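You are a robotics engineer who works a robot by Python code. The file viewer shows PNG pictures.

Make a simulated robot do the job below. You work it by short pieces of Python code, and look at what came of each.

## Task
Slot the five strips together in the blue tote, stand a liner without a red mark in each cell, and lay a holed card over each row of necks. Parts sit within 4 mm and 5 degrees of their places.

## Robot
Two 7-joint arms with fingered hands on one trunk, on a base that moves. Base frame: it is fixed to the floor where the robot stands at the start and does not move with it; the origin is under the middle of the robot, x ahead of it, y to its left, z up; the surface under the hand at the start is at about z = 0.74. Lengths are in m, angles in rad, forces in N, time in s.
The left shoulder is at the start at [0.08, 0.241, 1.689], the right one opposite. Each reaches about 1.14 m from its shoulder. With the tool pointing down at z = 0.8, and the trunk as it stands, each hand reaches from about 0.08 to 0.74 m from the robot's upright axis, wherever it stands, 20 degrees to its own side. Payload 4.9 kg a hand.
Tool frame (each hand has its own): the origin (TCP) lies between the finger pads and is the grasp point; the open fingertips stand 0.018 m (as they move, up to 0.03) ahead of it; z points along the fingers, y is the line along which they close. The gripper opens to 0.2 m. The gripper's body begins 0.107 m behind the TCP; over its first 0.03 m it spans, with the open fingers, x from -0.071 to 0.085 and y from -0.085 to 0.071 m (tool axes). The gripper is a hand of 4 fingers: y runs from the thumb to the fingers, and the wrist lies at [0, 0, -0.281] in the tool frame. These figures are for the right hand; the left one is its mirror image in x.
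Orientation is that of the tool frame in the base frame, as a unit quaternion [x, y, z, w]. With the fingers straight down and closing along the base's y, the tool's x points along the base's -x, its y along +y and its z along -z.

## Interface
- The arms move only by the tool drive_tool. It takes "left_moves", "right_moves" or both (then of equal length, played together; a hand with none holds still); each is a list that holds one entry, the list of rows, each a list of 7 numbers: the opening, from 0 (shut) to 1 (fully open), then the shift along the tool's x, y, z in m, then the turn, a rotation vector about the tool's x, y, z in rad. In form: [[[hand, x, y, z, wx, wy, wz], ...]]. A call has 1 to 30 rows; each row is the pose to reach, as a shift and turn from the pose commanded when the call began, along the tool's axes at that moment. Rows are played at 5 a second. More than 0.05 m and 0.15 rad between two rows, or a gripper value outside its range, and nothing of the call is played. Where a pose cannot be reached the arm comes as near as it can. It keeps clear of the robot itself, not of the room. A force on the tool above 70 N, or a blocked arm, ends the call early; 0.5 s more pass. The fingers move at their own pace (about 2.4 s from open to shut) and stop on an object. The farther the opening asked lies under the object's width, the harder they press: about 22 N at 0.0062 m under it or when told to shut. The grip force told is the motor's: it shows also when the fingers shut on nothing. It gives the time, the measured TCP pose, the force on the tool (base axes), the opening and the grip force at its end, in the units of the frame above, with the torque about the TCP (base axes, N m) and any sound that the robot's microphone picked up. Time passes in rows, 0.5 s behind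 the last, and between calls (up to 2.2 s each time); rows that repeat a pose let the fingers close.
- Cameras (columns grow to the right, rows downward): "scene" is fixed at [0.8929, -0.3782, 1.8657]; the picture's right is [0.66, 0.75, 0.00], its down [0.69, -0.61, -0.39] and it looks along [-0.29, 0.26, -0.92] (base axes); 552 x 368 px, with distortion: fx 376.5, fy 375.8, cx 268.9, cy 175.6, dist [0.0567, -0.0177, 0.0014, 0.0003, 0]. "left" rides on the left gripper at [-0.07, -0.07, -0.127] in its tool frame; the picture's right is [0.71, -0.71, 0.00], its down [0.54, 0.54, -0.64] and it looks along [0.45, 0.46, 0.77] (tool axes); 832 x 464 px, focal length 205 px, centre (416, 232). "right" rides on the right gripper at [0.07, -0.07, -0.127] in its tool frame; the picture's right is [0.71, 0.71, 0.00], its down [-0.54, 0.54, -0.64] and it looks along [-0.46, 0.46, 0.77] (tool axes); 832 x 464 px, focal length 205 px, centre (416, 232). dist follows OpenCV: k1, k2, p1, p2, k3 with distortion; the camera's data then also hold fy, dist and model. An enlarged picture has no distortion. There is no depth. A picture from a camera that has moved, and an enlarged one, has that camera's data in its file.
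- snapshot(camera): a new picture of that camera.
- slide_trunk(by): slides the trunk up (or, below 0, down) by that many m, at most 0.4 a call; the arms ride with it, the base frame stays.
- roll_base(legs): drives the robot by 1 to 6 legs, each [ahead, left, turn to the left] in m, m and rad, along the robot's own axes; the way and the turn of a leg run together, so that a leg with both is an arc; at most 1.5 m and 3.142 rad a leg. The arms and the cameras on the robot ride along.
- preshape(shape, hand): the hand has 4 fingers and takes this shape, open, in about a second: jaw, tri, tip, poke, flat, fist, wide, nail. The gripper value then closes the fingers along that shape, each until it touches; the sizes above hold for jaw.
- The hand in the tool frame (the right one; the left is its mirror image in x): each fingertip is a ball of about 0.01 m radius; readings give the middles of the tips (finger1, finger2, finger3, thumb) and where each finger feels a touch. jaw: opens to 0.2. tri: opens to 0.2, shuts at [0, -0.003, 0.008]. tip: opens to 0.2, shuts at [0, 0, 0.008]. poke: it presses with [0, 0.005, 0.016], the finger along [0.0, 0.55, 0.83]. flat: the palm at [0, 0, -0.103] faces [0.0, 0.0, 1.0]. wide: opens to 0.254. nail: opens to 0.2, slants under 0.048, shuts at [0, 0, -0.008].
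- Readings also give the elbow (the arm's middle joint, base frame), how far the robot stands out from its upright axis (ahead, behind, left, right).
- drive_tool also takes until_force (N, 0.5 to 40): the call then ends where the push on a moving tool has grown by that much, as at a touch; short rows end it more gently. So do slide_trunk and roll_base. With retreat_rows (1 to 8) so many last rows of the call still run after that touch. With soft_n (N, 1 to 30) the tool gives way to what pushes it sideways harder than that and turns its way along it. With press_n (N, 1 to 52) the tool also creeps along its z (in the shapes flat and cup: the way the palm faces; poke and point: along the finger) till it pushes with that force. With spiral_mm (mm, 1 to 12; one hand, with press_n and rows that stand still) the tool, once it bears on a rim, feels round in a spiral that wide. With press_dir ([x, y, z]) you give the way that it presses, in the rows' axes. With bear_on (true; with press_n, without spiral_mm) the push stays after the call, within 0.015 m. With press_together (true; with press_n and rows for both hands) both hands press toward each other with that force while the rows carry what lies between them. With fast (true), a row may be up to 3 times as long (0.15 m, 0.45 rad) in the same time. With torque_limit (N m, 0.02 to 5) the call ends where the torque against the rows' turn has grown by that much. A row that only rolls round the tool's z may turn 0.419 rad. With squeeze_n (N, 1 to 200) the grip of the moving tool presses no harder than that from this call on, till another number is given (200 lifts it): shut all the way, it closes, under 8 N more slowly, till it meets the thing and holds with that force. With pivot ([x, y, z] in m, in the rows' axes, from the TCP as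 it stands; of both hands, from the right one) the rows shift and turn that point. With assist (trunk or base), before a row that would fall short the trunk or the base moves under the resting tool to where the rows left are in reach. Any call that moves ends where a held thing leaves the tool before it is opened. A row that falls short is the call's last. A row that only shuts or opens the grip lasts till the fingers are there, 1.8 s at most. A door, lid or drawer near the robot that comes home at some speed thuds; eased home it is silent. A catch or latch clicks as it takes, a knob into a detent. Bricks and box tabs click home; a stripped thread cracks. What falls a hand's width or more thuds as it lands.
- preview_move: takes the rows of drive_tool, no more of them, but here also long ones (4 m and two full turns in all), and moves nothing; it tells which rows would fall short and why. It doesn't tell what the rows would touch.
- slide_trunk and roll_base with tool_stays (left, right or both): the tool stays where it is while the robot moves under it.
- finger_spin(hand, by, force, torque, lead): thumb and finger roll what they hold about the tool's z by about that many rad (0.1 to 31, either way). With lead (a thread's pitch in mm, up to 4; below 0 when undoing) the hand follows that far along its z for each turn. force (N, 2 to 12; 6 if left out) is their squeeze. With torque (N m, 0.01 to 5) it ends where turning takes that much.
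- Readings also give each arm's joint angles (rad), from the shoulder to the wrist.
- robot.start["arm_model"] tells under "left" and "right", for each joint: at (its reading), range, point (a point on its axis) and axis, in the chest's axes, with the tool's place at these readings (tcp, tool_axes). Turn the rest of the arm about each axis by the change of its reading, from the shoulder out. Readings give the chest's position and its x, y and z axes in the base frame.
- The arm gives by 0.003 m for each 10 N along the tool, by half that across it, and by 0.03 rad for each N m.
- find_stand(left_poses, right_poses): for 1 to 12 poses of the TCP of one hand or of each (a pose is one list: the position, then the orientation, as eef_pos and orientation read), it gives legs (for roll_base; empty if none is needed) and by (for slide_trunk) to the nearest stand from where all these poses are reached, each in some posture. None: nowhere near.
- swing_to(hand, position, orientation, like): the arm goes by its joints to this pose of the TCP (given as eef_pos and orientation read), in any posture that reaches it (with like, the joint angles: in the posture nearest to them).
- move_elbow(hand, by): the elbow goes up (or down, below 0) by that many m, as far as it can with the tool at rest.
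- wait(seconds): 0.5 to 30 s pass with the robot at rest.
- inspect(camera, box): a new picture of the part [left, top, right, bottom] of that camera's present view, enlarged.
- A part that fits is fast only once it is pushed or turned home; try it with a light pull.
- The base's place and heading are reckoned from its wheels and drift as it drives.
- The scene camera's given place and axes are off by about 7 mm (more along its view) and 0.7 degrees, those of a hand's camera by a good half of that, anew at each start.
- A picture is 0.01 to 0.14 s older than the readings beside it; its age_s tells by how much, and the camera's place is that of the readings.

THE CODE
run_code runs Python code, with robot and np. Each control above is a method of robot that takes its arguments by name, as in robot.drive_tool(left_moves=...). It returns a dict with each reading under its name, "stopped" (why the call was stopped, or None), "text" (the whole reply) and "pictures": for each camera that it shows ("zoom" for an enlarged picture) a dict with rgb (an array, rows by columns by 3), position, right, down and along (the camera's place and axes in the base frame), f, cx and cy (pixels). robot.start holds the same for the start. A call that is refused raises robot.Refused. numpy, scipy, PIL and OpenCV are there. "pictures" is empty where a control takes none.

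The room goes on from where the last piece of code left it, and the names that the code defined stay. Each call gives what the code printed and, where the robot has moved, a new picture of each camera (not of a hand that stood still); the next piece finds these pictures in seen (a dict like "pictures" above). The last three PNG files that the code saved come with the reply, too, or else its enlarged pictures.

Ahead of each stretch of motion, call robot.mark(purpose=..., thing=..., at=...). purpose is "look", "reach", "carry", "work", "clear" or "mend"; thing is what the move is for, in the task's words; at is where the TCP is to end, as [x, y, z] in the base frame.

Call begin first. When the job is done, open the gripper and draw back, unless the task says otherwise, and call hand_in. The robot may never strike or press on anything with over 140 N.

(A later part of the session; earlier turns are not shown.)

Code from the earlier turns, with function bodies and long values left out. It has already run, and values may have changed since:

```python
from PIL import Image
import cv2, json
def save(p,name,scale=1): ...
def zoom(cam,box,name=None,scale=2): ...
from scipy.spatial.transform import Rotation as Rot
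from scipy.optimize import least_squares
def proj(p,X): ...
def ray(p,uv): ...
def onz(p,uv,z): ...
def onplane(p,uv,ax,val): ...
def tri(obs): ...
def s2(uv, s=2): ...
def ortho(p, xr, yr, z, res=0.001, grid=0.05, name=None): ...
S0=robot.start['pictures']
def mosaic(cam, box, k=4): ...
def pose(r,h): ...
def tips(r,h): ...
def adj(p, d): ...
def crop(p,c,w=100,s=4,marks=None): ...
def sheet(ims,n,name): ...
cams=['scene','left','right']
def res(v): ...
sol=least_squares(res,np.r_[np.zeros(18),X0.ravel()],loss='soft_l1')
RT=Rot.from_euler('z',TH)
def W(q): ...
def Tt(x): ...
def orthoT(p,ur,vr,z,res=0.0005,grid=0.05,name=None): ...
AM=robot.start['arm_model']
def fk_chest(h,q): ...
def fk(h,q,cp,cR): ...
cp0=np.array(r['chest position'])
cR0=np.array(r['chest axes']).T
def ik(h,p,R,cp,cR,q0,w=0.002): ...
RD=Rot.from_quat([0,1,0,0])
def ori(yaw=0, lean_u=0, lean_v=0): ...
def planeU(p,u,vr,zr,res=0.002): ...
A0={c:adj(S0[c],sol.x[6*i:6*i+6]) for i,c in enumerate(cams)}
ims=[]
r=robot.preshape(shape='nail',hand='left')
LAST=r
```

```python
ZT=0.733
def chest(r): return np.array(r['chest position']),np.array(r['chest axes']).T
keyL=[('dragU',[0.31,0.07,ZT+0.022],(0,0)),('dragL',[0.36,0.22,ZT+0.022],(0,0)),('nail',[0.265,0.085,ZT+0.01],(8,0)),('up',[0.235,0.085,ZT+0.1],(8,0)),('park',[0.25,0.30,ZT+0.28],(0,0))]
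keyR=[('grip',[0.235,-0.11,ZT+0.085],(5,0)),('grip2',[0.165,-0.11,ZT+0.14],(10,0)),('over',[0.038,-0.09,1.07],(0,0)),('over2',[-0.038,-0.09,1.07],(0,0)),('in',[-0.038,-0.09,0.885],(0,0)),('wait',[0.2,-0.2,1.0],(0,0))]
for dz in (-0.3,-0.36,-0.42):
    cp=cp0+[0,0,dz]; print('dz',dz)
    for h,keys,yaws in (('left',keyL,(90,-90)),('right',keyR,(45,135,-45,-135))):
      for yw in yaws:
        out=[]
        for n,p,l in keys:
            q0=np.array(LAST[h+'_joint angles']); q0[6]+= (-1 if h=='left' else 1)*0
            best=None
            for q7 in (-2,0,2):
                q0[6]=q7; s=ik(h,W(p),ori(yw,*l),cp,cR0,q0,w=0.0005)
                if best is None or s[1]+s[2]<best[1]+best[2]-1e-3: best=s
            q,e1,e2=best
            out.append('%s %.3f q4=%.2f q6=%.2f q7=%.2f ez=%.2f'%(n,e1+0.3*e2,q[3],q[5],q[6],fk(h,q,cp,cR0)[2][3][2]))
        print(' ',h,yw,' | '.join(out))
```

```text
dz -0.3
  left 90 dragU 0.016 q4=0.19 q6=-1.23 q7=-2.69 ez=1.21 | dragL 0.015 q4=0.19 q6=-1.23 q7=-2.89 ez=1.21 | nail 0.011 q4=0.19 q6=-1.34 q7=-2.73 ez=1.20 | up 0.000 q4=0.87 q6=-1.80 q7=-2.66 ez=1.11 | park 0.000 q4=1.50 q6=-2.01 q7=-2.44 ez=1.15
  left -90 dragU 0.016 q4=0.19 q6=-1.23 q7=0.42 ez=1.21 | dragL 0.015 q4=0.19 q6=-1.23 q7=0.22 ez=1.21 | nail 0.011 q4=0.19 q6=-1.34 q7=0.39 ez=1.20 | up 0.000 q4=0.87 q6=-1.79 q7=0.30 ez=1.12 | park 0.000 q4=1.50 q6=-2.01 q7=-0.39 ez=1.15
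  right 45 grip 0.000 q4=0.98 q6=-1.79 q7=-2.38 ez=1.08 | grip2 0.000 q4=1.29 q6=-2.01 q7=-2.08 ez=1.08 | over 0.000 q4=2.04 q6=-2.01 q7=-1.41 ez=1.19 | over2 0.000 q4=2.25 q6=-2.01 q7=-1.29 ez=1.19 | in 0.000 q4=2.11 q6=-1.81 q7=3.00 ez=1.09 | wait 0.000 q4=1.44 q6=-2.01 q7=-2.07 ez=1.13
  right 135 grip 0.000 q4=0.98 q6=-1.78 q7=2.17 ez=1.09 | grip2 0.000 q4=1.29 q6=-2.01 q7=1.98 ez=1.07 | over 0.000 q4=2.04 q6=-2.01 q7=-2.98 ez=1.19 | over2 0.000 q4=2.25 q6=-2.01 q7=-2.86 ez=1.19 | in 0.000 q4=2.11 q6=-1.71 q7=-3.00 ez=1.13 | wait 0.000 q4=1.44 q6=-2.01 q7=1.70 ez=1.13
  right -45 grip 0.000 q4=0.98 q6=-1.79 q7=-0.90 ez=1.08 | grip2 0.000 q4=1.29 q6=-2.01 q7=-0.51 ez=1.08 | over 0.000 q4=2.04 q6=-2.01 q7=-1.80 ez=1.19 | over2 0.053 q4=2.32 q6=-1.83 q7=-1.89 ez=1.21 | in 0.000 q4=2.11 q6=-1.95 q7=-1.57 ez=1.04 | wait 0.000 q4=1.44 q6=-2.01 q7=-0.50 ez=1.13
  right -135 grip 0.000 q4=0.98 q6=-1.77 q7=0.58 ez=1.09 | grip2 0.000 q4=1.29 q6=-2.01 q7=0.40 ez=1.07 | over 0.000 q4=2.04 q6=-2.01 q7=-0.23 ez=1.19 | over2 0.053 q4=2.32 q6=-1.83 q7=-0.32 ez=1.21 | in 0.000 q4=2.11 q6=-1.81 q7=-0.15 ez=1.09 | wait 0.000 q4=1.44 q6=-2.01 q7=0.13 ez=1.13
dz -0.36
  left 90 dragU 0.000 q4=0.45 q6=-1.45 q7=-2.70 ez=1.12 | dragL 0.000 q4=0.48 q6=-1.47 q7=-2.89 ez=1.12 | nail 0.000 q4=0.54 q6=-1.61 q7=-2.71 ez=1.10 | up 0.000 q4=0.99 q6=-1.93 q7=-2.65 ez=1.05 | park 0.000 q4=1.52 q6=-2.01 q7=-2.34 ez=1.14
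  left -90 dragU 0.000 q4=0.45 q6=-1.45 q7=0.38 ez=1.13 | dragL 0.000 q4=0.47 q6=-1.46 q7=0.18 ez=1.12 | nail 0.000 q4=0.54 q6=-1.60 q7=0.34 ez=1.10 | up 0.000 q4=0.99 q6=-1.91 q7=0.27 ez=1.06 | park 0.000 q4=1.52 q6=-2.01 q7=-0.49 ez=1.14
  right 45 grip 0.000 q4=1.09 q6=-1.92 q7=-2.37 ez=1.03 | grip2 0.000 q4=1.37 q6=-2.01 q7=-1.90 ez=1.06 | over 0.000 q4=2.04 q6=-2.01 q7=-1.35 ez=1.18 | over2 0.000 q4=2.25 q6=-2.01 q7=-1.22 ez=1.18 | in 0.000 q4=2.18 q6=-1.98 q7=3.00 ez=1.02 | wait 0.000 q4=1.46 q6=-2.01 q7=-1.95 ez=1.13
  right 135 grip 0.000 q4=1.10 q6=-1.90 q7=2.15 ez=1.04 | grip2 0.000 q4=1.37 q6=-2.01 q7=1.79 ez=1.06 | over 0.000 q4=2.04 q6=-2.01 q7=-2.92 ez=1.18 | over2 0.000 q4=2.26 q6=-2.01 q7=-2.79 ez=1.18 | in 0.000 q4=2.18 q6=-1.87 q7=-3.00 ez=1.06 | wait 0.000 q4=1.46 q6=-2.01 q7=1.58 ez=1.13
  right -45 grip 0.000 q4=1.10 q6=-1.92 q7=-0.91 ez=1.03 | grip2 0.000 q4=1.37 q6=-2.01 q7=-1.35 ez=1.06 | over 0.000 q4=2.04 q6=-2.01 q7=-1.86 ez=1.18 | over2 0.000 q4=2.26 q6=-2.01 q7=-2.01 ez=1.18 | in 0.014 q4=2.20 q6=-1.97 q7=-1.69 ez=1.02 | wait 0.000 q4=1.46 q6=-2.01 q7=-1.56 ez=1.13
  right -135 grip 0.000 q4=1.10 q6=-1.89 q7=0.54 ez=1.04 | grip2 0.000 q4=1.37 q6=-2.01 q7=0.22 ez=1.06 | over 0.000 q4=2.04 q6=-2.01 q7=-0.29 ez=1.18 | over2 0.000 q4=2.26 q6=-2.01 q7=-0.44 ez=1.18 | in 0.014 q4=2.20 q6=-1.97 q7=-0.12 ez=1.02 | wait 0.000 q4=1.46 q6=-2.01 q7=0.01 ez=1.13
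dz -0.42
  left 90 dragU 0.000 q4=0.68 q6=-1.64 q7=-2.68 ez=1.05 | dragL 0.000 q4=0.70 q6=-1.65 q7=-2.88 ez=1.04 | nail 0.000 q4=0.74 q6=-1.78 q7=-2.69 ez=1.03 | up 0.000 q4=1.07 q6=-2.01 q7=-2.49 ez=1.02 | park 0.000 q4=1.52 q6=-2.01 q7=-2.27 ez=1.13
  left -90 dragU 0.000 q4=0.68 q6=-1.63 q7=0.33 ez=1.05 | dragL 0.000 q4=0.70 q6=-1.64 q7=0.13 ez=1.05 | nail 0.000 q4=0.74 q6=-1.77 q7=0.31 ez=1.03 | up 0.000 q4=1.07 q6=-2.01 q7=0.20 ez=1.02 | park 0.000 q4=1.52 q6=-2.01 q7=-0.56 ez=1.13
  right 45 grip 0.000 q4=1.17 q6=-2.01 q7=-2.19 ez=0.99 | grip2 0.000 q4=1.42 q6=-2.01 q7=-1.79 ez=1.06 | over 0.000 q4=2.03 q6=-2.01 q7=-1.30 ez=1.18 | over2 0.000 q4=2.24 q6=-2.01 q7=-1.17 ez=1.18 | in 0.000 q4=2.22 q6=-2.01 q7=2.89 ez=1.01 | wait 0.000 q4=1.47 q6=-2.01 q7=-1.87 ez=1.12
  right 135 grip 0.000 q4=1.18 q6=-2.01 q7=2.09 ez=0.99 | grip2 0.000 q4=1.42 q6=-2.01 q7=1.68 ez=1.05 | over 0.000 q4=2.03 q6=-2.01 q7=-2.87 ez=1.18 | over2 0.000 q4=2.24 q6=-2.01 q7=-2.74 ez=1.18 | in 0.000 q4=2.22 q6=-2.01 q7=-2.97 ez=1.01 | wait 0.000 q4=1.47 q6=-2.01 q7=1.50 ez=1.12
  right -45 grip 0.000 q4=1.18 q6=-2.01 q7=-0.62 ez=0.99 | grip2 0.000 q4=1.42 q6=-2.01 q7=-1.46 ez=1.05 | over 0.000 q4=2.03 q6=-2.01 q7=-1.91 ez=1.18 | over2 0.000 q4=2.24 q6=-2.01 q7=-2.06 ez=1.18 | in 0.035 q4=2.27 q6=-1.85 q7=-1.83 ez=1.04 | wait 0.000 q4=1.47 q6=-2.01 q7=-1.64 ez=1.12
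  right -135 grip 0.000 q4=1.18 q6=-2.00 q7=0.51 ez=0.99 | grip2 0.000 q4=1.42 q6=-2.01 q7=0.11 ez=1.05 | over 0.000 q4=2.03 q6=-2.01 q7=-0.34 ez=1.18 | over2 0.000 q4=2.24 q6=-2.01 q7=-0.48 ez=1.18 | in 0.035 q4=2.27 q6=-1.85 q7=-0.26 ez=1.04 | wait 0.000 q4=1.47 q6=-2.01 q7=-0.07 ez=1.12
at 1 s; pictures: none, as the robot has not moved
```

```python
from scipy.spatial.transform import Slerp
OPEN={'left':1.0,'right':1.0}
def dense(p0,R0,o0,wps):
    # wps: dicts p,R,o,v (speed cap on the way to it),b (corner radius)
    P=[np.array(p0,float)];Rs=[R0];Os=[o0];V=[];B=[0]
    for w in wps:
        P.append(np.array(w.get('p',P[-1]),float));Rs.append(w.get('R',Rs[-1]));Os.append(w.get('o',Os[-1]));V.append(w.get('v',0.23));B.append(w.get('b',0.0))
    n=len(wps); N=60
    s=np.linspace(0,n,n*N+1); P=np.array(P)
    pos=np.stack([np.interp(s,np.arange(n+1),P[:,k]) for k in range(3)],-1)
    L=np.linalg.norm(np.diff(P,axis=0),axis=1)
    for i in range(1,n):
        if B[i]>0 and L[i-1]>1e-6 and L[i]>1e-6:
            a=min(B[i]/L[i-1],0.5); c=min(B[i]/L[i],0.5)
            A=P[i]+(P[i-1]-P[i])*a; C=P[i]+(P[i+1]-P[i])*c
            m=(s>=i-a)&(s<=i+c)
            t=np.where(s[m]<=i,0.5*(s[m]-(i-a))/a,0.5+0.5*(s[m]-i)/c)[:,None]
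            pos[m]=(1-t)**2*A+2*t*(1-t)*P[i]+t*t*C
    rot=Slerp(np.arange(n+1),Rot.concatenate(Rs))(s)
    op=np.interp(s,np.arange(n+1),Os)
    vc=np.array(V)[np.minimum((s[:-1]+1e-9).astype(int),n-1)]
    return s,pos,rot,op,vc
def timing(pos,rot,op,vc,wmax=0.68,acc=0.6):
    ds=np.linalg.norm(np.diff(pos,axis=0),axis=1); da=(rot[1:]*rot[:-1].inv()).magnitude(); do=np.abs(np.diff(op))
    e=np.maximum(np.maximum(ds,da*0.23/wmax),np.maximum(do*0.23/0.42,1e-7))
    v=np.minimum(0.23,np.where(ds>1e-9,vc*e/np.maximum(ds,1e-9),0.23))
    vn=np.r_[0.03,np.minimum(v[1:],v[:-1]),0.02]
    for i in range(len(e)): vn[i+1]=min(vn[i+1],np.sqrt(vn[i]**2+2*acc*e[i]))
    for i in range(len(e)-1,-1,-1): vn[i]=min(vn[i],np.sqrt(vn[i+1]**2+2*acc*e[i]))
    return np.r_[0,np.cumsum(e/np.minimum(v,(vn[1:]+vn[:-1])/2))]
def sample(h,wps,n=None,start=None):
    p0,R0=start if start else pose(LAST,h)
    s,pos,rot,op,vc=dense(p0,R0,OPEN[h],wps); t=timing(pos,rot,op,vc)
    m=max(int(np.ceil(t[-1]/0.2)),1)
    if n: m=max(m,n)
    tt=np.linspace(0,t[-1],m+1)[1:]
    pp=np.stack([np.interp(tt,t,pos[:,k]) for k in range(3)],-1); rr=Slerp(t,rot)(np.clip(tt,0,t[-1])); oo=np.interp(tt,t,op)
    return [(pp[i],rr[i],float(oo[i])) for i in range(m)]
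def torows(ps,ref):
    p0,R0=ref
    return [[float(np.clip(o,0,1))]+[float(x) for x in R0.inv().apply(p-p0)]+[float(x) for x in (R0.inv()*R).as_rotvec()] for p,R,o in ps]
def brief(r,hs=('left','right')):
    if r.get('stopped'): print('STOPPED:',r['stopped'])
    known=('time','left_','right_','trunk travel','robot x','stands out','chest')
    for l in r['text'].split('\n'):
        if l and not l.startswith(known): print('  >',l[:400])
    for h in hs:
        p,R=pose(r,h); z=RT.inv().apply(R.apply([0,0,-1])); y=RT.inv().apply(R.apply([0,1,0]))
        print('%s t=%.1f T=%s yaw=%.2f lean(u,v)=(%.2f,%.2f) F=%s w=%.4f g=%.1f elb=%s q6=%.2f q7=%.2f'%(h[0].upper(),r['time'],Tt(p),np.degrees(np.arctan2(-y[0],y[1])),np.degrees(np.arctan2(z[0],z[2])),np.degrees(np.arctan2(z[1],z[2])),np.round(RT.inv().apply(r[h+'_ft_force']),1),r[h+'_width'],r[h+'_grip_force'],np.round(Tt(r[h+'_elbow']),2),r[h+'_joint angles'][5],r[h+'_joint angles'][6]))
def build(left=None,right=None,hold=0):
    d={h:w for h,w in (('left',left),('right',right)) if w}
    ps={h:sample(h,w) for h,w in d.items()}; n=max(len(x) for x in ps.values())
    ps={h:sample(h,w,n) for h,w in d.items()}
    return {h:x+[x[-1]]*hold for h,x in ps.items()}
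def play(ps,quiet=False,**kw):
    global LAST
    n=len(next(iter(ps.values()))); ref={h:pose(LAST,h) for h in ps}
    k=int(np.ceil(n/30)); cut=np.linspace(0,n,k+1).astype(int)
    for a,b in zip(cut[:-1],cut[1:]):
        r=robot.drive_tool(**{h+'_moves':[torows(ps[h][a:b],ref[h])] for h in ps},**kw); LAST=r
        for h in ps: ref[h]=ps[h][b-1][:2]; OPEN[h]=ps[h][b-1][2]
        if r['stopped']: break
    if not quiet or r['stopped']: brief(r,list(ps))
    return r
def go(left=None,right=None,hold=0,**kw): return play(build(left,right,hold),**kw)
def pre(left=None,right=None):
    ps=build(left,right); n=len(next(iter(ps.values())))
    idx=np.unique(np.linspace(0,n-1,min(n,30)).astype(int))
    r=robot.preview_move(**{h+'_moves':[torows([ps[h][i] for i in idx],pose(LAST,h))] for h in ps})
    print(n,'rows:',r['text'][:700]); return r
def at_tip(tipT,R,off):  # TCP such that the tool-frame point off lies at tipT (table axes)
    return W(tipT)-R.apply(off)
Rdrag=ori(-90,-15)
NOFF=np.array([0,-0.04,0.008])
pL=at_tip([0.322,0.11,ZT+0.007+0.01+0.04+0.38],Rdrag,NOFF); print(Tt(pL))
pre(left=[dict(p=pL,R=Rdrag,o=0.3)])
```

```text
[0.3586 0.11   1.1881]
13 rows: every row is in reach
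left fingertips at the last pose, as now bent (base frame): [[0.906, -0.096, 1.201], [0.998, 0.061, 1.209], [0.869, 0.19, 1.2], [0.787, 0.034, 1.152]]
at 1 s; pictures: scene
```

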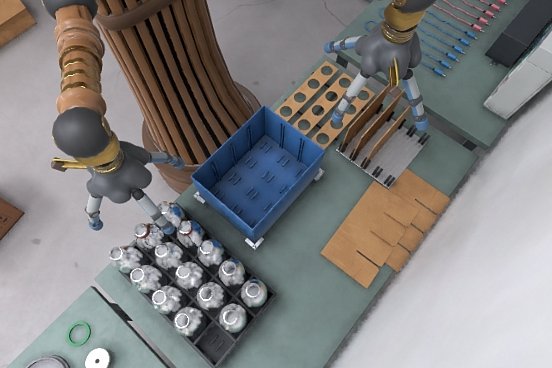

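```python
robot.mark(purpose='reach',thing='upper long strip',at=[float(x) for x in pL-[0,0,0.42]])
r=go(left=[dict(p=pL,R=Rdrag,o=0.3)])
print(r['left_fingertips'])
VIEWS=[]  # (hand, mosaic, reading)
```

```text
> left joints allow a turn about the tool's z of: [3.84, -2.793]
L t=4.8 T=[0.3568 0.1135 1.188 ] yaw=-90.00 lean(u,v)=(-14.73,0.03) F=[ 0.7 -1.1 -0.5] w=0.0574 g=0.1 elb=[-0.08  0.3   1.41] q6=-1.56 q7=0.49
[[-0.1378, 0.0, -0.0058], [0.0001, 0.0387, -0.0001], [0.1454, -0.0003, -0.0119], [-0.0003, -0.0387, -0.0006]]
at 5 s; pictures: scene, left
```

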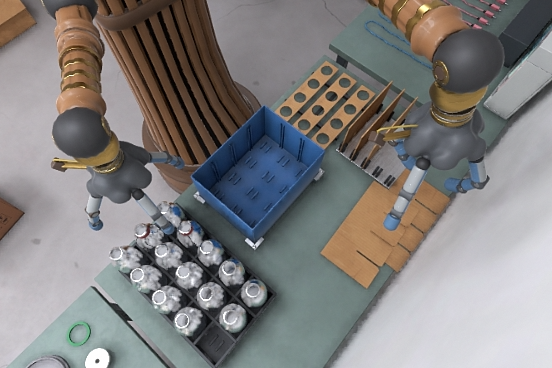

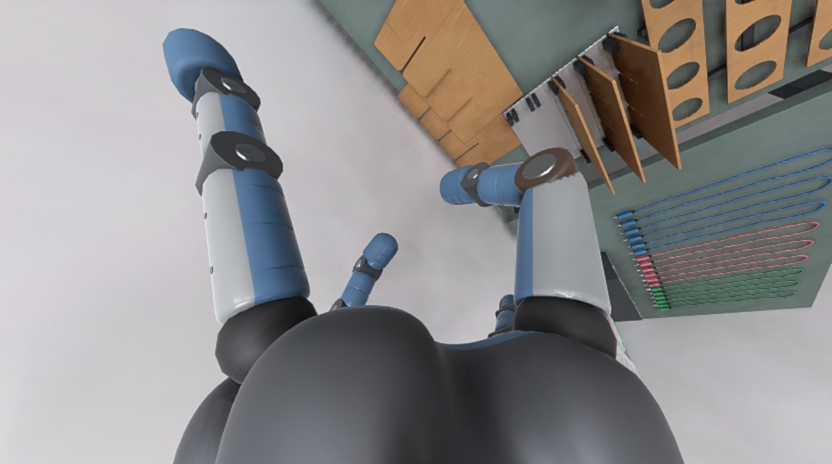

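```python
print(LAST['text'])
ms=mosaic('scene',[365,60,500,240],5); save(ms,'a.png')
ml=mosaic('left',[300,0,720,340],4); save(ml,'b.png')
VIEWS.append(('left',ml,LAST))
```

```text
time: 4.8
left_eef_pos: [0.8902, 0.048, 1.188]
left_orientation: [0.656, 0.744, 0.096, 0.085]
left_ft_force: [0.8, -1.0, -0.5]
left_moment: [-0.01, -0.01, -0.01]
left_width: 0.0574
left_grip_force: 0.1
left_shape: nail
left_fingertips: [[-0.1378, 0.0, -0.0058], [0.0001, 0.0387, -0.0001], [0.1454, -0.0003, -0.0119], [-0.0003, -0.0387, -0.0006]]
left_joint angles: [-0.131, 0.813, -0.284, 1.005, 0.087, -1.564, 0.489]
left_elbow: [0.43, 0.1828, 1.413]
right_eef_pos: [0.4759, -0.4034, 1.0522]
right_orientation: [0.0, 1.0, 0.001, -0.001]
right_ft_force: [0.8, 0.1, -0.4]
right_moment: [-0.03, 0.0, 0.01]
right_width: 0.1998
right_grip_force: 0.0
right_shape: jaw
right_fingertips: [[0.1083, -0.0003, 0.0082], [-0.0006, 0.109, 0.007], [-0.1091, 0.0, 0.0081], [0.0007, -0.1102, 0.0068]]
right_joint angles: [0.264, -0.052, 0.124, 1.951, 0.009, -1.899, -1.955]
right_elbow: [0.0971, -0.2501, 1.2395]
left joints allow a turn about the tool's z of: [3.84, -2.793]
trunk travel left (down, up): [-0.707, 0.133]
robot x, y, heading: [0.0051, 0.003, -0.001]
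stands out: [0.973, 0.3, 0.327, 0.524]
chest position: [0.0073, -0.0015, 1.6884]
chest axes: [[1.0, 0.0, -0.0041], [0.0, 1.0, 0.0009], [0.0041, -0.0009, 1.0]]
at 5 s; pictures: a.png, b.png
```

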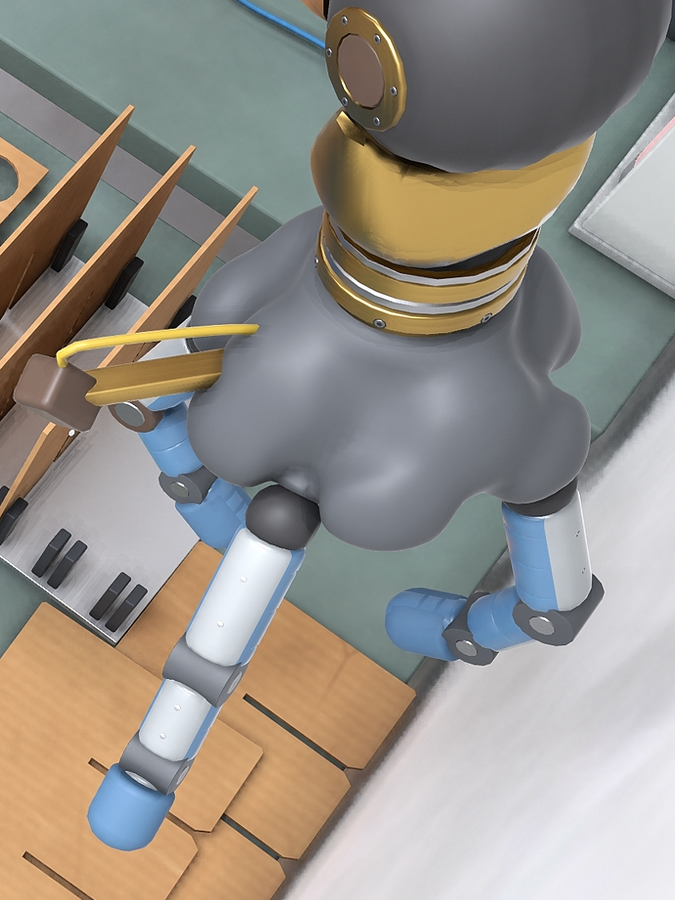

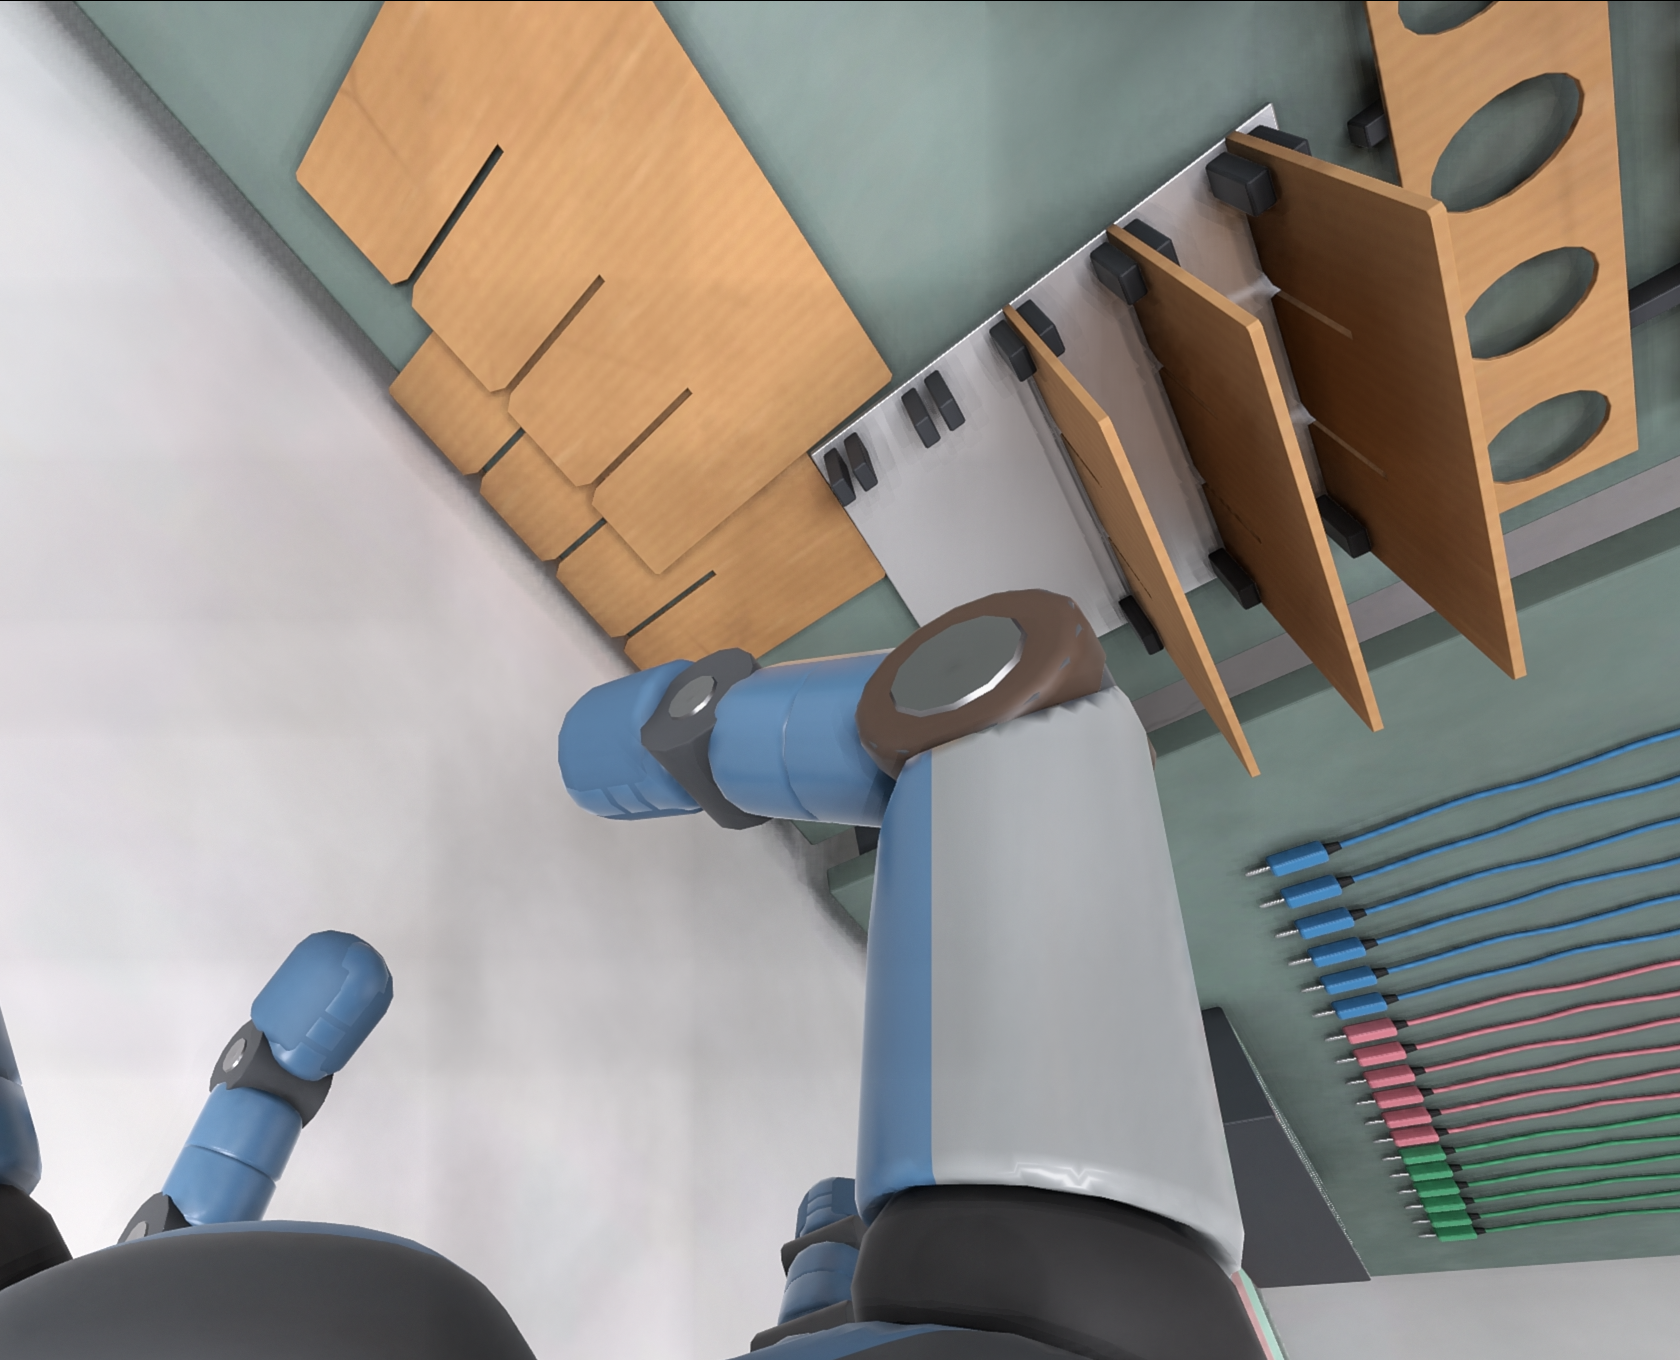

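```python
def toolplane(p,uv,r,h,ax,val):
    p0,R=pose(r,h); o,d=ray(p,uv); o=R.inv().apply(o-p0); d=R.inv().apply(d)
    return o+d*(val-o[ax])/d[ax]
msA=adj(ms,sol.x[0:6])
for n,uv in (('dist',(467,648)),('mid',(538,625))): print('F scene',n,toolplane(msA,uv,LAST,'left',0,-0.011))
print('F tip end',toolplane(msA,(386,620),LAST,'left',0,0.0), 'base',toolplane(msA,(540,490),LAST,'left',0,0.0))
for n,uv in (('dist',(692,696)),('mid',(957,665))): print('thumb cam',n,toolplane(ml,uv,LAST,'left',0,-0.011))
print('F cam dist',toolplane(ml,(235,1053),LAST,'left',0,-0.011))
print('thumb end',toolplane(ml,(560,750),LAST,'left',0,0))
print(proj(ml,tips(LAST,'left')),proj(msA,tips(LAST,'left')))
for n,uv in (('dist',(160,778)),('mid',(203,672)),('base',(283,515)),('tip',(128,815))): print('spread',n,toolplane(msA,uv,LAST,'left',1,0.0))
print('cam',[toolplane(msA,uv,LAST,'left',2,-0.135) for uv in ((55,390),(15,395),(95,380),(70,430),(30,355))])
```

```text
F scene dist [-0.011   0.0588 -0.0129]
F scene mid [-0.011   0.0763 -0.0471]
F tip end [0.     0.0267 0.0138] base [ 0.      0.0572 -0.1014]
thumb cam dist [-0.011  -0.0566 -0.0132]
thumb cam mid [-0.011  -0.0809 -0.0441]
F cam dist [-0.011   0.0582 -0.0094]
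thumb end [ 0.     -0.0268  0.0253]
[[-403.7408  246.914 ]
 [ 339.6663 1001.7057]
 [ 857.1759 1234.9853]
 [ 625.4195  776.394 ]] [[130.5424 819.7272]
 [423.2261 617.1115]
 [522.448  304.9931]
 [237.7633 520.3403]]
spread dist [-0.119   0.     -0.0097]
spread mid [-0.1015  0.     -0.0647]
spread base [-0.0645  0.     -0.1172]
spread tip [-0.1406  0.     -0.0149]
cam [array([-0.0734, -0.0818, -0.135 ]), array([-0.0825, -0.0916, -0.135 ]), array([-0.0626, -0.0733, -0.135 ]), array([-0.0847, -0.0685, -0.135 ]), array([-0.0654, -0.0972, -0.135 ])]
at 5 s; pictures: none, as the robot has not moved
```

```python
r=robot.slide_trunk(by=-0.38,tool_stays='right'); LAST=r; brief(r); print(r['chest position'],r['left_fingertips'],r['right_joint angles'])
```

```text
> right hand out of reach, approached as far as the arm can: row 1
L t=6.2 T=[0.3564 0.1133 1.1441] yaw=-90.00 lean(u,v)=(-14.73,0.03) F=[ 0.7 -0.1 -0.4] w=0.0595 g=0.1 elb=[-0.08  0.31  1.37] q6=-1.56 q7=0.49
R t=6.2 T=[-0.1109 -0.2825  1.0523] yaw=-7.20 lean(u,v)=(0.10,-0.13) F=[ 0.1 -0.3  0.8] w=0.1998 g=0.0 elb=[-0.46 -0.09  1.19] q6=-2.01 q7=-1.96
[0.005, -0.0009, 1.6452] [[-0.1477, 0.0007, -0.0133], [0.0001, 0.0387, -0.0001], [0.1454, -0.0003, -0.0119], [0.0001, -0.04, 0.0]] [0.265, -0.024, 0.124, 2.033, 0.005, -2.007, -1.958]
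at 6 s; pictures: scene, left
```

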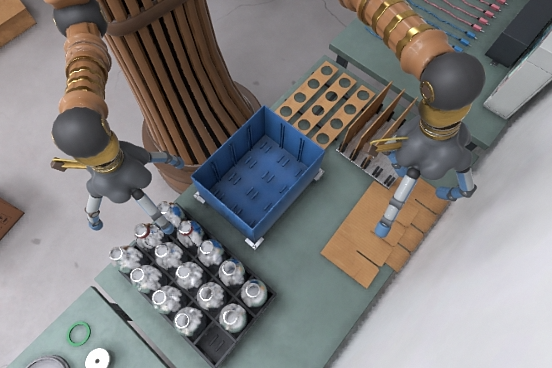

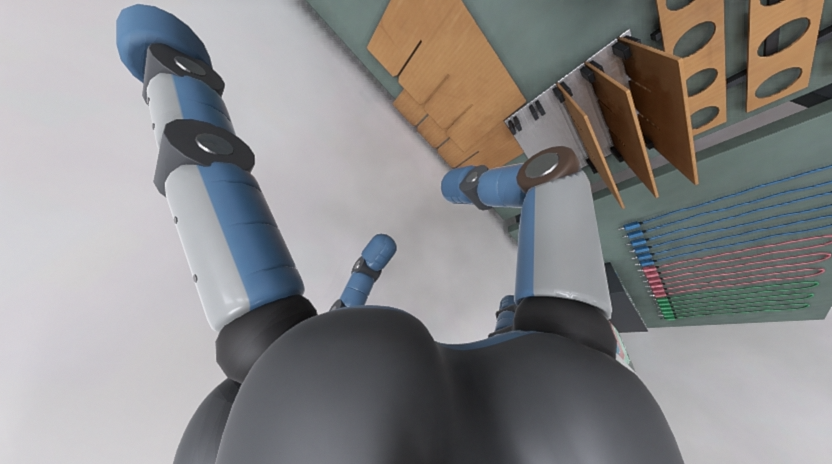

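```python
p,R=pose(LAST,'right')
pre(right=[dict(p=p+[0,0,0.336])])
for T_,l in (([0.16,-0.25,1.10],-30),([0.20,-0.25,1.06],-20),([0.2,-0.25,1.03],-10)):
    print(T_,l); pre(right=[dict(p=W(T_),R=ori(45,l),o=0.4),dict(p=W(T_)+[0,0,0.336])])
    cp=np.array(LAST['chest position'])-[0,0,0.336]
    q,e1,e2=ik('right',W(T_),ori(45,l),cp,cR0,np.array([0.26,0.5,0.1,1.5,0,-1.9,-2.4]),w=0.0005); print(q,e1,Tt(fk('right',q,cp,cR0)[2][3]))
```

```text
9 rows: right hand would fall short: row 8, 9 (row 8: joint 2, 6 at its end (1 is at the shoulder); short by 0.006 m and 0.0 rad; another posture of the arm reaches the last pose; with assist the robot looks for a place from which the rows are in reach)
right fingertips at the last pose, as now bent (base frame): [[0.364, -0.402, 1.381], [0.473, -0.292, 1.381], [0.582, -0.401, 1.381], [0.473, -0.511, 1.381]]
[0.16, -0.25, 1.1] -30
17 rows: every row is in reach
right fingertips at the last pose, as now bent (base frame): [[0.685, -0.42, 1.391], [0.666, -0.267, 1.391], [0.798, -0.25, 1.468], [0.818, -0.403, 1.469]]
[ 0.7418  0.8156 -0.6667  1.9997  0.6556 -2.007  -2.1097] 2.6751444737361863e-06 [-0.2391 -0.3202  1.0266]
[0.2, -0.25, 1.06] -20
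16 rows: every row is in reach
right fingertips at the last pose, as now bent (base frame): [[0.718, -0.416, 1.363], [0.699, -0.263, 1.363], [0.842, -0.244, 1.416], [0.863, -0.398, 1.416]]
[ 0.6719  0.9009 -0.7081  1.753   0.678  -2.007  -2.1149] 2.629130576074131e-06 [-0.2059 -0.3174  1.0564]
[0.2, -0.25, 1.03] -10
16 rows: every row is in reach
right fingertips at the last pose, as now bent (base frame): [[0.713, -0.416, 1.346], [0.694, -0.263, 1.345], [0.845, -0.244, 1.372], [0.865, -0.398, 1.373]]
[ 0.6992  1.0094 -0.8606  1.5977  0.8281 -2.007  -2.0463] 2.5145033334437067e-06 [-0.194  -0.3386  1.0942]
at 6 s; pictures: scene
```

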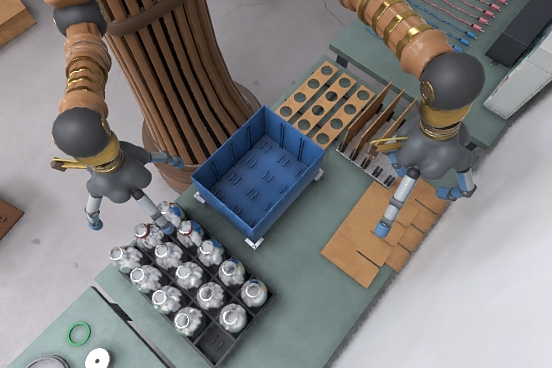

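```python
robot.mark(purpose='reach',thing='upper long strip',at=[float(x) for x in W([0.2,-0.27,1.03])])
r=go(right=[dict(p=W([0.2,-0.27,1.03+0.336]),R=ori(45,-10),o=0.4)])
print(r['right_fingertips'],r['chest position'],Tt(r['left_eef_pos']))
```

```text
> right hand out of reach, approached as far as the arm can: row 2 (row 2: joint 6 at its end (1 is at the shoulder); short by 0.037 m and 0.07 rad)
  > right joints allow a turn about the tool's z of: [4.887, -0.873]
R t=7.6 T=[-0.1013 -0.2806  1.0615] yaw=-5.37 lean(u,v)=(-0.87,0.44) F=[ 0.8 -0.5  0.1] w=0.1841 g=0.1 elb=[-0.45 -0.09  1.2 ] q6=-2.01 q7=-1.98
[[0.1031, -0.0001, 0.0083], [0.0, 0.1021, 0.0077], [-0.1022, -0.0001, 0.0074], [-0.0005, -0.1028, 0.0085]] [0.0052, -0.0009, 1.6452] [0.3565 0.1134 1.144 ]
at 8 s; pictures: scene, right
```

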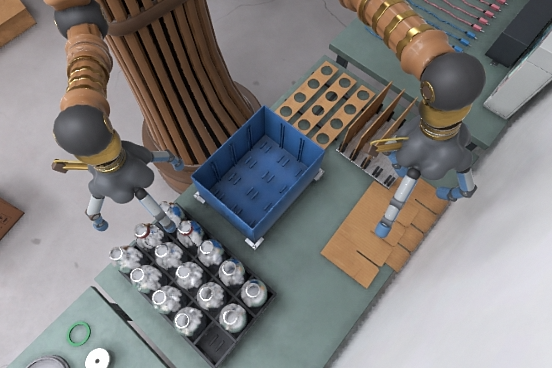

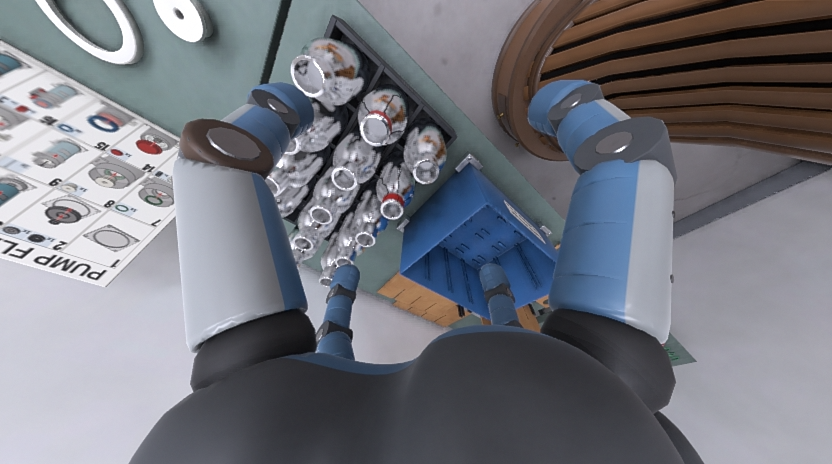

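```python
OPEN['right']=LAST['right_width']/0.2
def ok(left=None,right=None):
    ps=build(left,right); n=len(next(iter(ps.values())))
    idx=np.unique(np.linspace(0,n-1,min(n,30)).astype(int))
    r=robot.preview_move(**{h+'_moves':[torows([ps[h][i] for i in idx],pose(LAST,h))] for h in ps})
    t=r['text'].split('\n')[0]; good=t.startswith('every row is in reach')
    if not good: print(n,'rows; PREVIEW:',r['text'][:500])
    return good
cands={}
for l1,z1,l2 in ((-15,1.08,-15),(-25,1.10,-20),(-30,1.12,-30),(-35,1.15,-35)):
    w=[dict(p=W([0.1,-0.27,z1]),R=ori(20,l1),o=0.6,b=0.1),dict(p=W([0.2,-0.27,1.04+0.336]),R=ori(45,l2),o=0.4)]
    cands[l1]=w; print(l1,ok(right=w))
```

```text
-15 True
-25 True
-30 True
-35 True
at 8 s; pictures: scene
```

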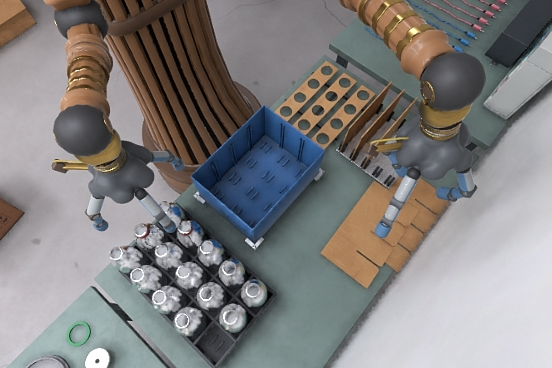

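```python
r=go(right=cands[-15])
print(r['right_fingertips'],r['chest position'],Tt(r['left_eef_pos']),r['right_joint angles'])
```

```text
> right joints allow a turn about the tool's z of: [5.061, -1.047]
R t=11.3 T=[ 0.2015 -0.2694  1.3776] yaw=44.22 lean(u,v)=(-14.96,-0.30) F=[-0.4 -0.1 -0.2] w=0.0786 g=0.1 elb=[-0.21 -0.33  1.41] q6=-2.02 q7=-2.12
[[0.0497, -0.0003, 0.0084], [-0.0002, 0.0484, 0.0078], [-0.0494, 0.0002, 0.0078], [0.0005, -0.0494, 0.0082]] [0.0087, -0.0021, 1.6458] [0.3564 0.1125 1.1438] [0.703, 0.937, -0.759, 1.686, 0.735, -2.019, -2.121]
at 11 s; pictures: scene, right
```

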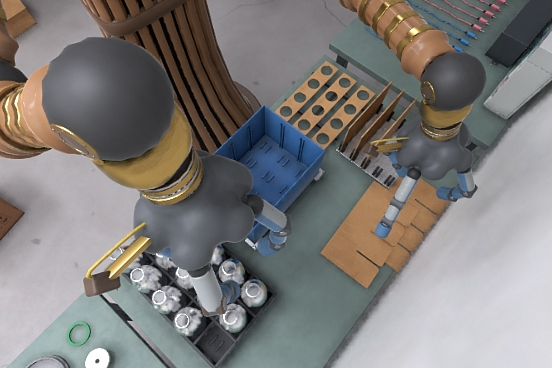

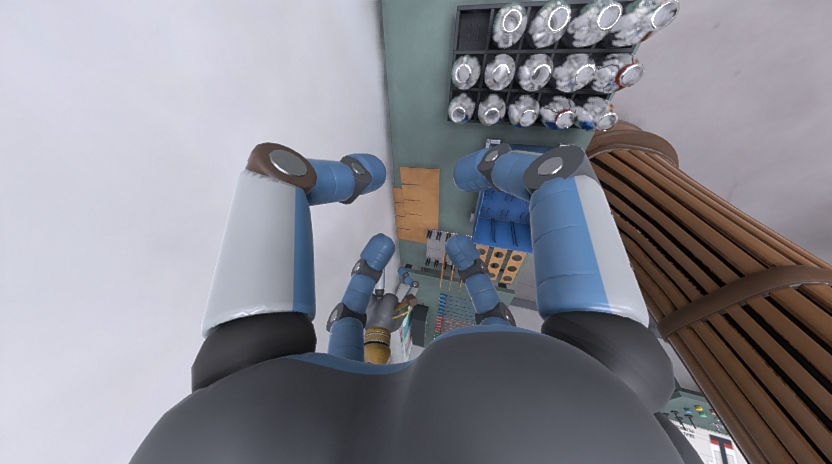

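```python
mr=mosaic('right',[370,0,700,330],4); VIEWS.append(('right',mr,LAST)); save(mr,'a.png')
robot.mark(purpose='reach',thing='upper long strip',at=[float(x) for x in W([0.357,0.112,0.80])])
r=robot.slide_trunk(by=-0.34); LAST=r; brief(r); print(r['chest position'],r['left_fingertips'])
```

```text
L t=15.9 T=[0.357  0.1149 0.8047] yaw=-90.00 lean(u,v)=(-14.73,0.03) F=[ 0.2  0.7 -0.1] w=0.0595 g=0.0 elb=[-0.08  0.31  1.03] q6=-1.57 q7=0.50
R t=15.9 T=[ 0.2014 -0.2692  1.0373] yaw=44.13 lean(u,v)=(-14.87,0.12) F=[ 0.1 -0.3  0.2] w=0.0801 g=0.1 elb=[-0.21 -0.33  1.07] q6=-2.02 q7=-2.12
[0.0081, -0.0014, 1.3046] [[-0.1459, 0.0002, -0.0141], [0.0001, 0.0387, -0.0001], [0.1454, -0.0003, -0.0119], [0.0001, -0.04, 0.0]]
at 16 s; pictures: scene, right, left, a.png
```

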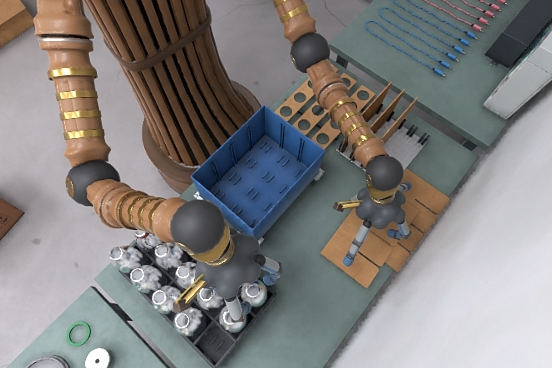

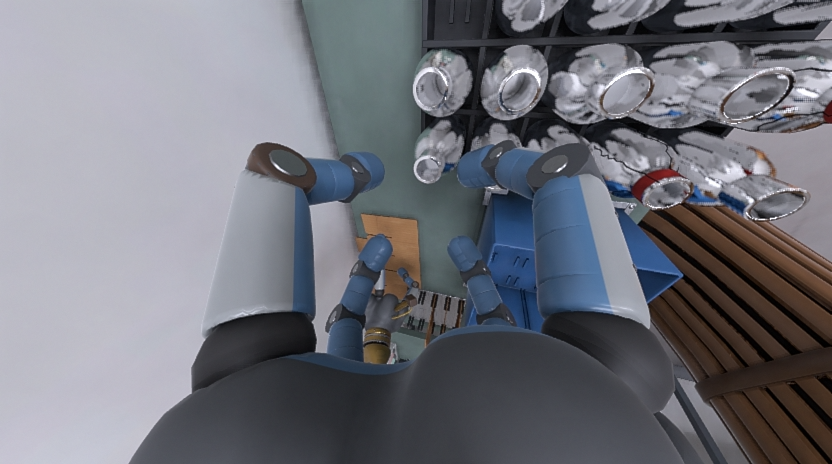

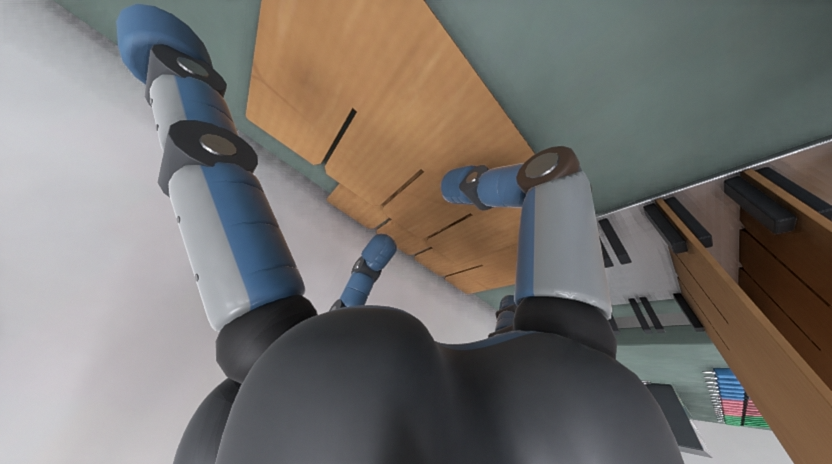

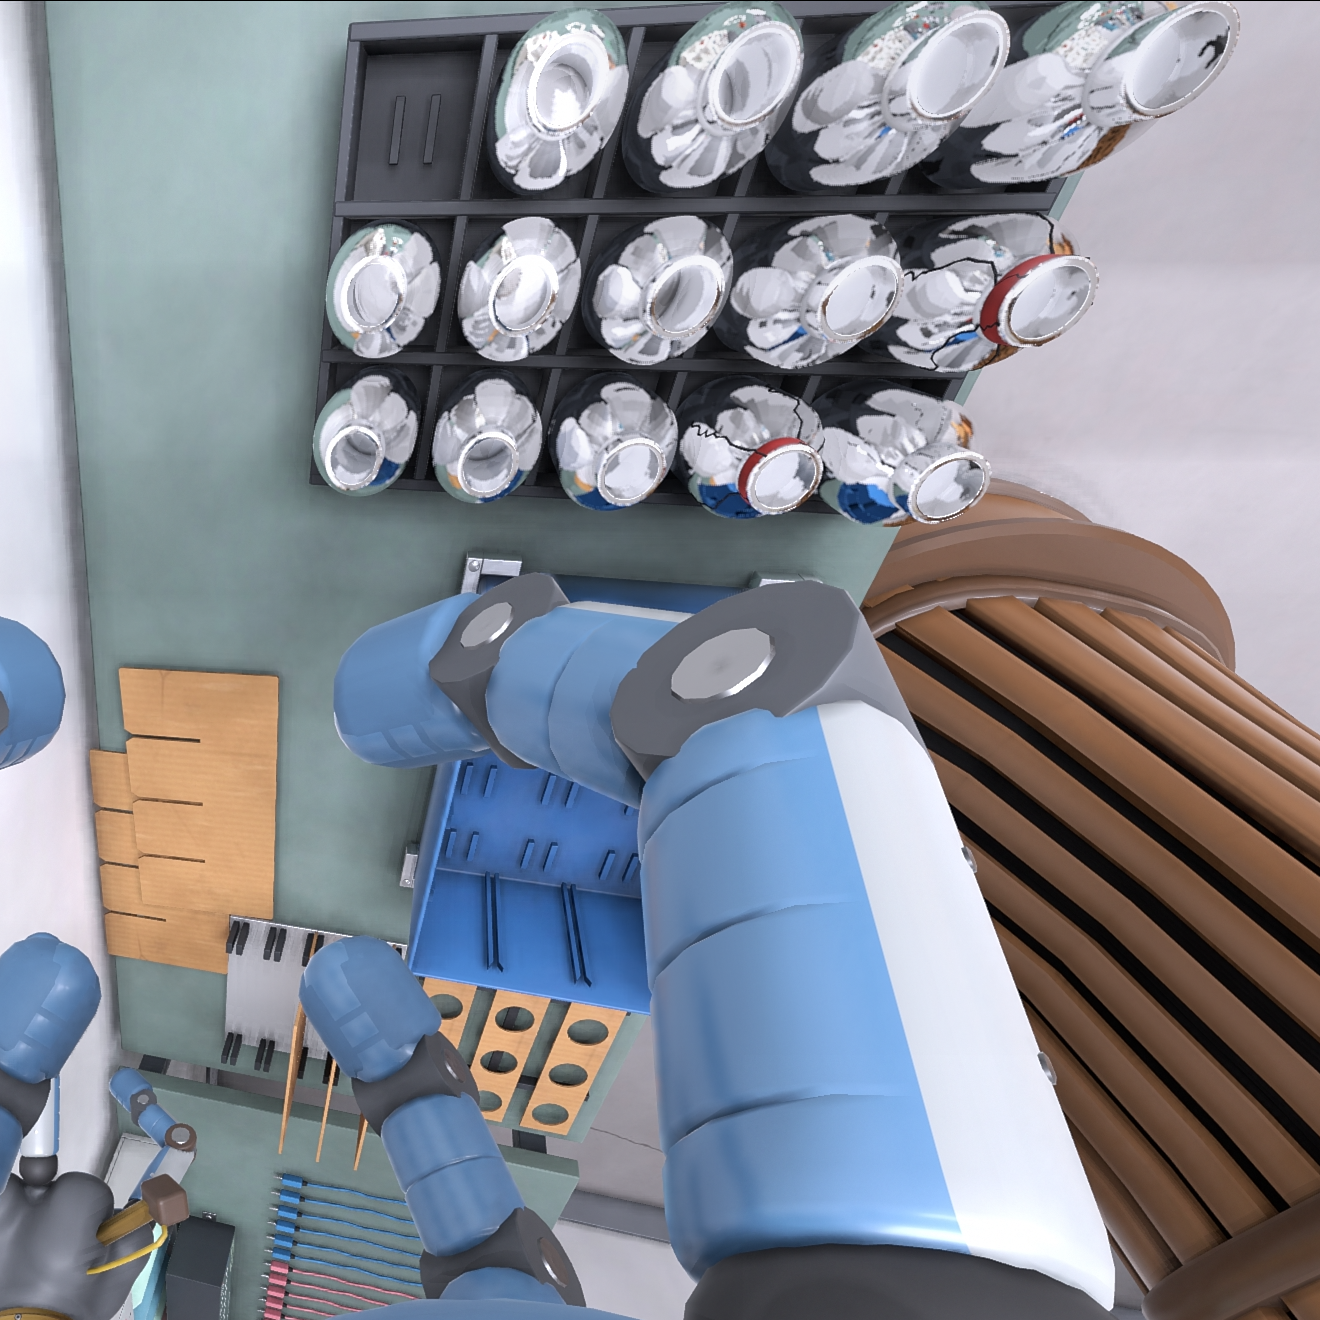

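```python
def probe(h,d,dist,f=2.0,slow=0.012,step=0.0012,o=None,**kw):
    # straight move along d (base axes) that ends at a touch; the last `slow` m in short rows
    p,R=pose(LAST,h); d=np.array(d,float); d/=np.linalg.norm(d)
    s=[]; a=max(dist-slow,0); n=int(np.ceil(a/0.005))
    if n: s+=list(np.linspace(0,a,n+1)[1:])
    m=int(np.ceil((dist-a)/step)); s+=list(np.linspace(a,dist,m+1)[1:])
    return play({h:[(p+d*x,R,OPEN[h] if o is None else o) for x in s]},until_force=f,**kw)
ml=mosaic('left',[230,0,832,330],3); VIEWS.append(('left',ml,LAST))
mr=mosaic('right',[340,0,832,340],3); VIEWS.append(('right',mr,LAST))
r=probe('left',[0,0,-1],0.054,f=2.0,slow=0.018)
print(r['text']); print(Tt(tips(r,'left')))
```

```text
STOPPED: stopped in row 12 (left hand): the force on the tool changed by as much as was asked; the commanded pose now lies on the row's line, as far along as the tool got
  > left joints allow a turn about the tool's z of: [3.84, -2.793]
  > stopped in row 12 (left hand): the force on the tool changed by as much as was asked; the commanded pose now lies on the row's line, as far along as the tool got
L t=18.8 T=[0.357  0.1132 0.7682] yaw=-89.92 lean(u,v)=(-14.83,-0.06) F=[ 0.6 -0.3  0.8] w=0.0595 g=0.2 elb=[-0.08  0.31  1.02] q6=-1.49 q7=0.50
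time: 18.8
left_eef_pos: [0.8904, 0.0478, 0.7682]
left_orientation: [0.655, 0.744, 0.097, 0.085]
left_ft_force: [0.6, -0.2, 0.8]
left_moment: [-0.01, 0.0, 0.04]
left_width: 0.0595
left_grip_force: 0.2
left_shape: nail
left_fingertips: [[-0.1459, 0.0002, -0.0141], [0.0001, 0.0387, -0.0001], [0.1454, -0.0003, -0.0119], [-0.0003, -0.039, -0.0005]]
left_touch: [-, -, -, [0.0002, -0.0394, 0.0111]]
left_joint angles: [-0.129, 0.805, -0.302, 0.937, 0.094, -1.485, 0.496]
left_elbow: [0.428, 0.1841, 1.0217]
right_eef_pos: [0.7842, -0.3506, 1.0356]
right_orientation: [-0.437, 0.89, -0.043, 0.122]
right_ft_force: [0.2, -1.1, -0.3]
right_moment: [0.0, -0.02, 0.0]
right_width: 0.0801
right_grip_force: 0.2
right_shape: jaw
right_fingertips: [[0.0497, 0.0002, 0.0085], [-0.0003, 0.0498, 0.0084], [-0.0502, 0.0001, 0.0077], [0.0002, -0.0492, 0.0076]]
right_joint angles: [0.7, 0.941, -0.757, 1.681, 0.731, -2.021, -2.117]
right_elbow: [0.3889, -0.4626, 1.0645]
left joints allow a turn about the tool's z of: [3.84, -2.793]
trunk travel left (down, up): [-0.323, 0.517]
robot x, y, heading: [0.0051, 0.003, -0.001]
stands out: [0.973, 0.3, 0.326, 0.551]
chest position: [0.008, -0.0015, 1.3045]
chest axes: [[1.0, 0.0, -0.0054], [0.0, 1.0, 0.0015], [0.0054, -0.0015, 1.0]]
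stopped in row 12 (left hand): the force on the tool changed by as much as was asked; the commanded pose now lies on the row's line, as far along as the tool got
[[ 0.3538 -0.0327  0.7818]
 [ 0.3944  0.1134  0.7782]
 [ 0.3535  0.2586  0.7797]
 [ 0.3192  0.1129  0.7587]]
at 19 s; pictures: scene, left, 136_zoom.png, 137_zoom.png, 138_zoom.png
```

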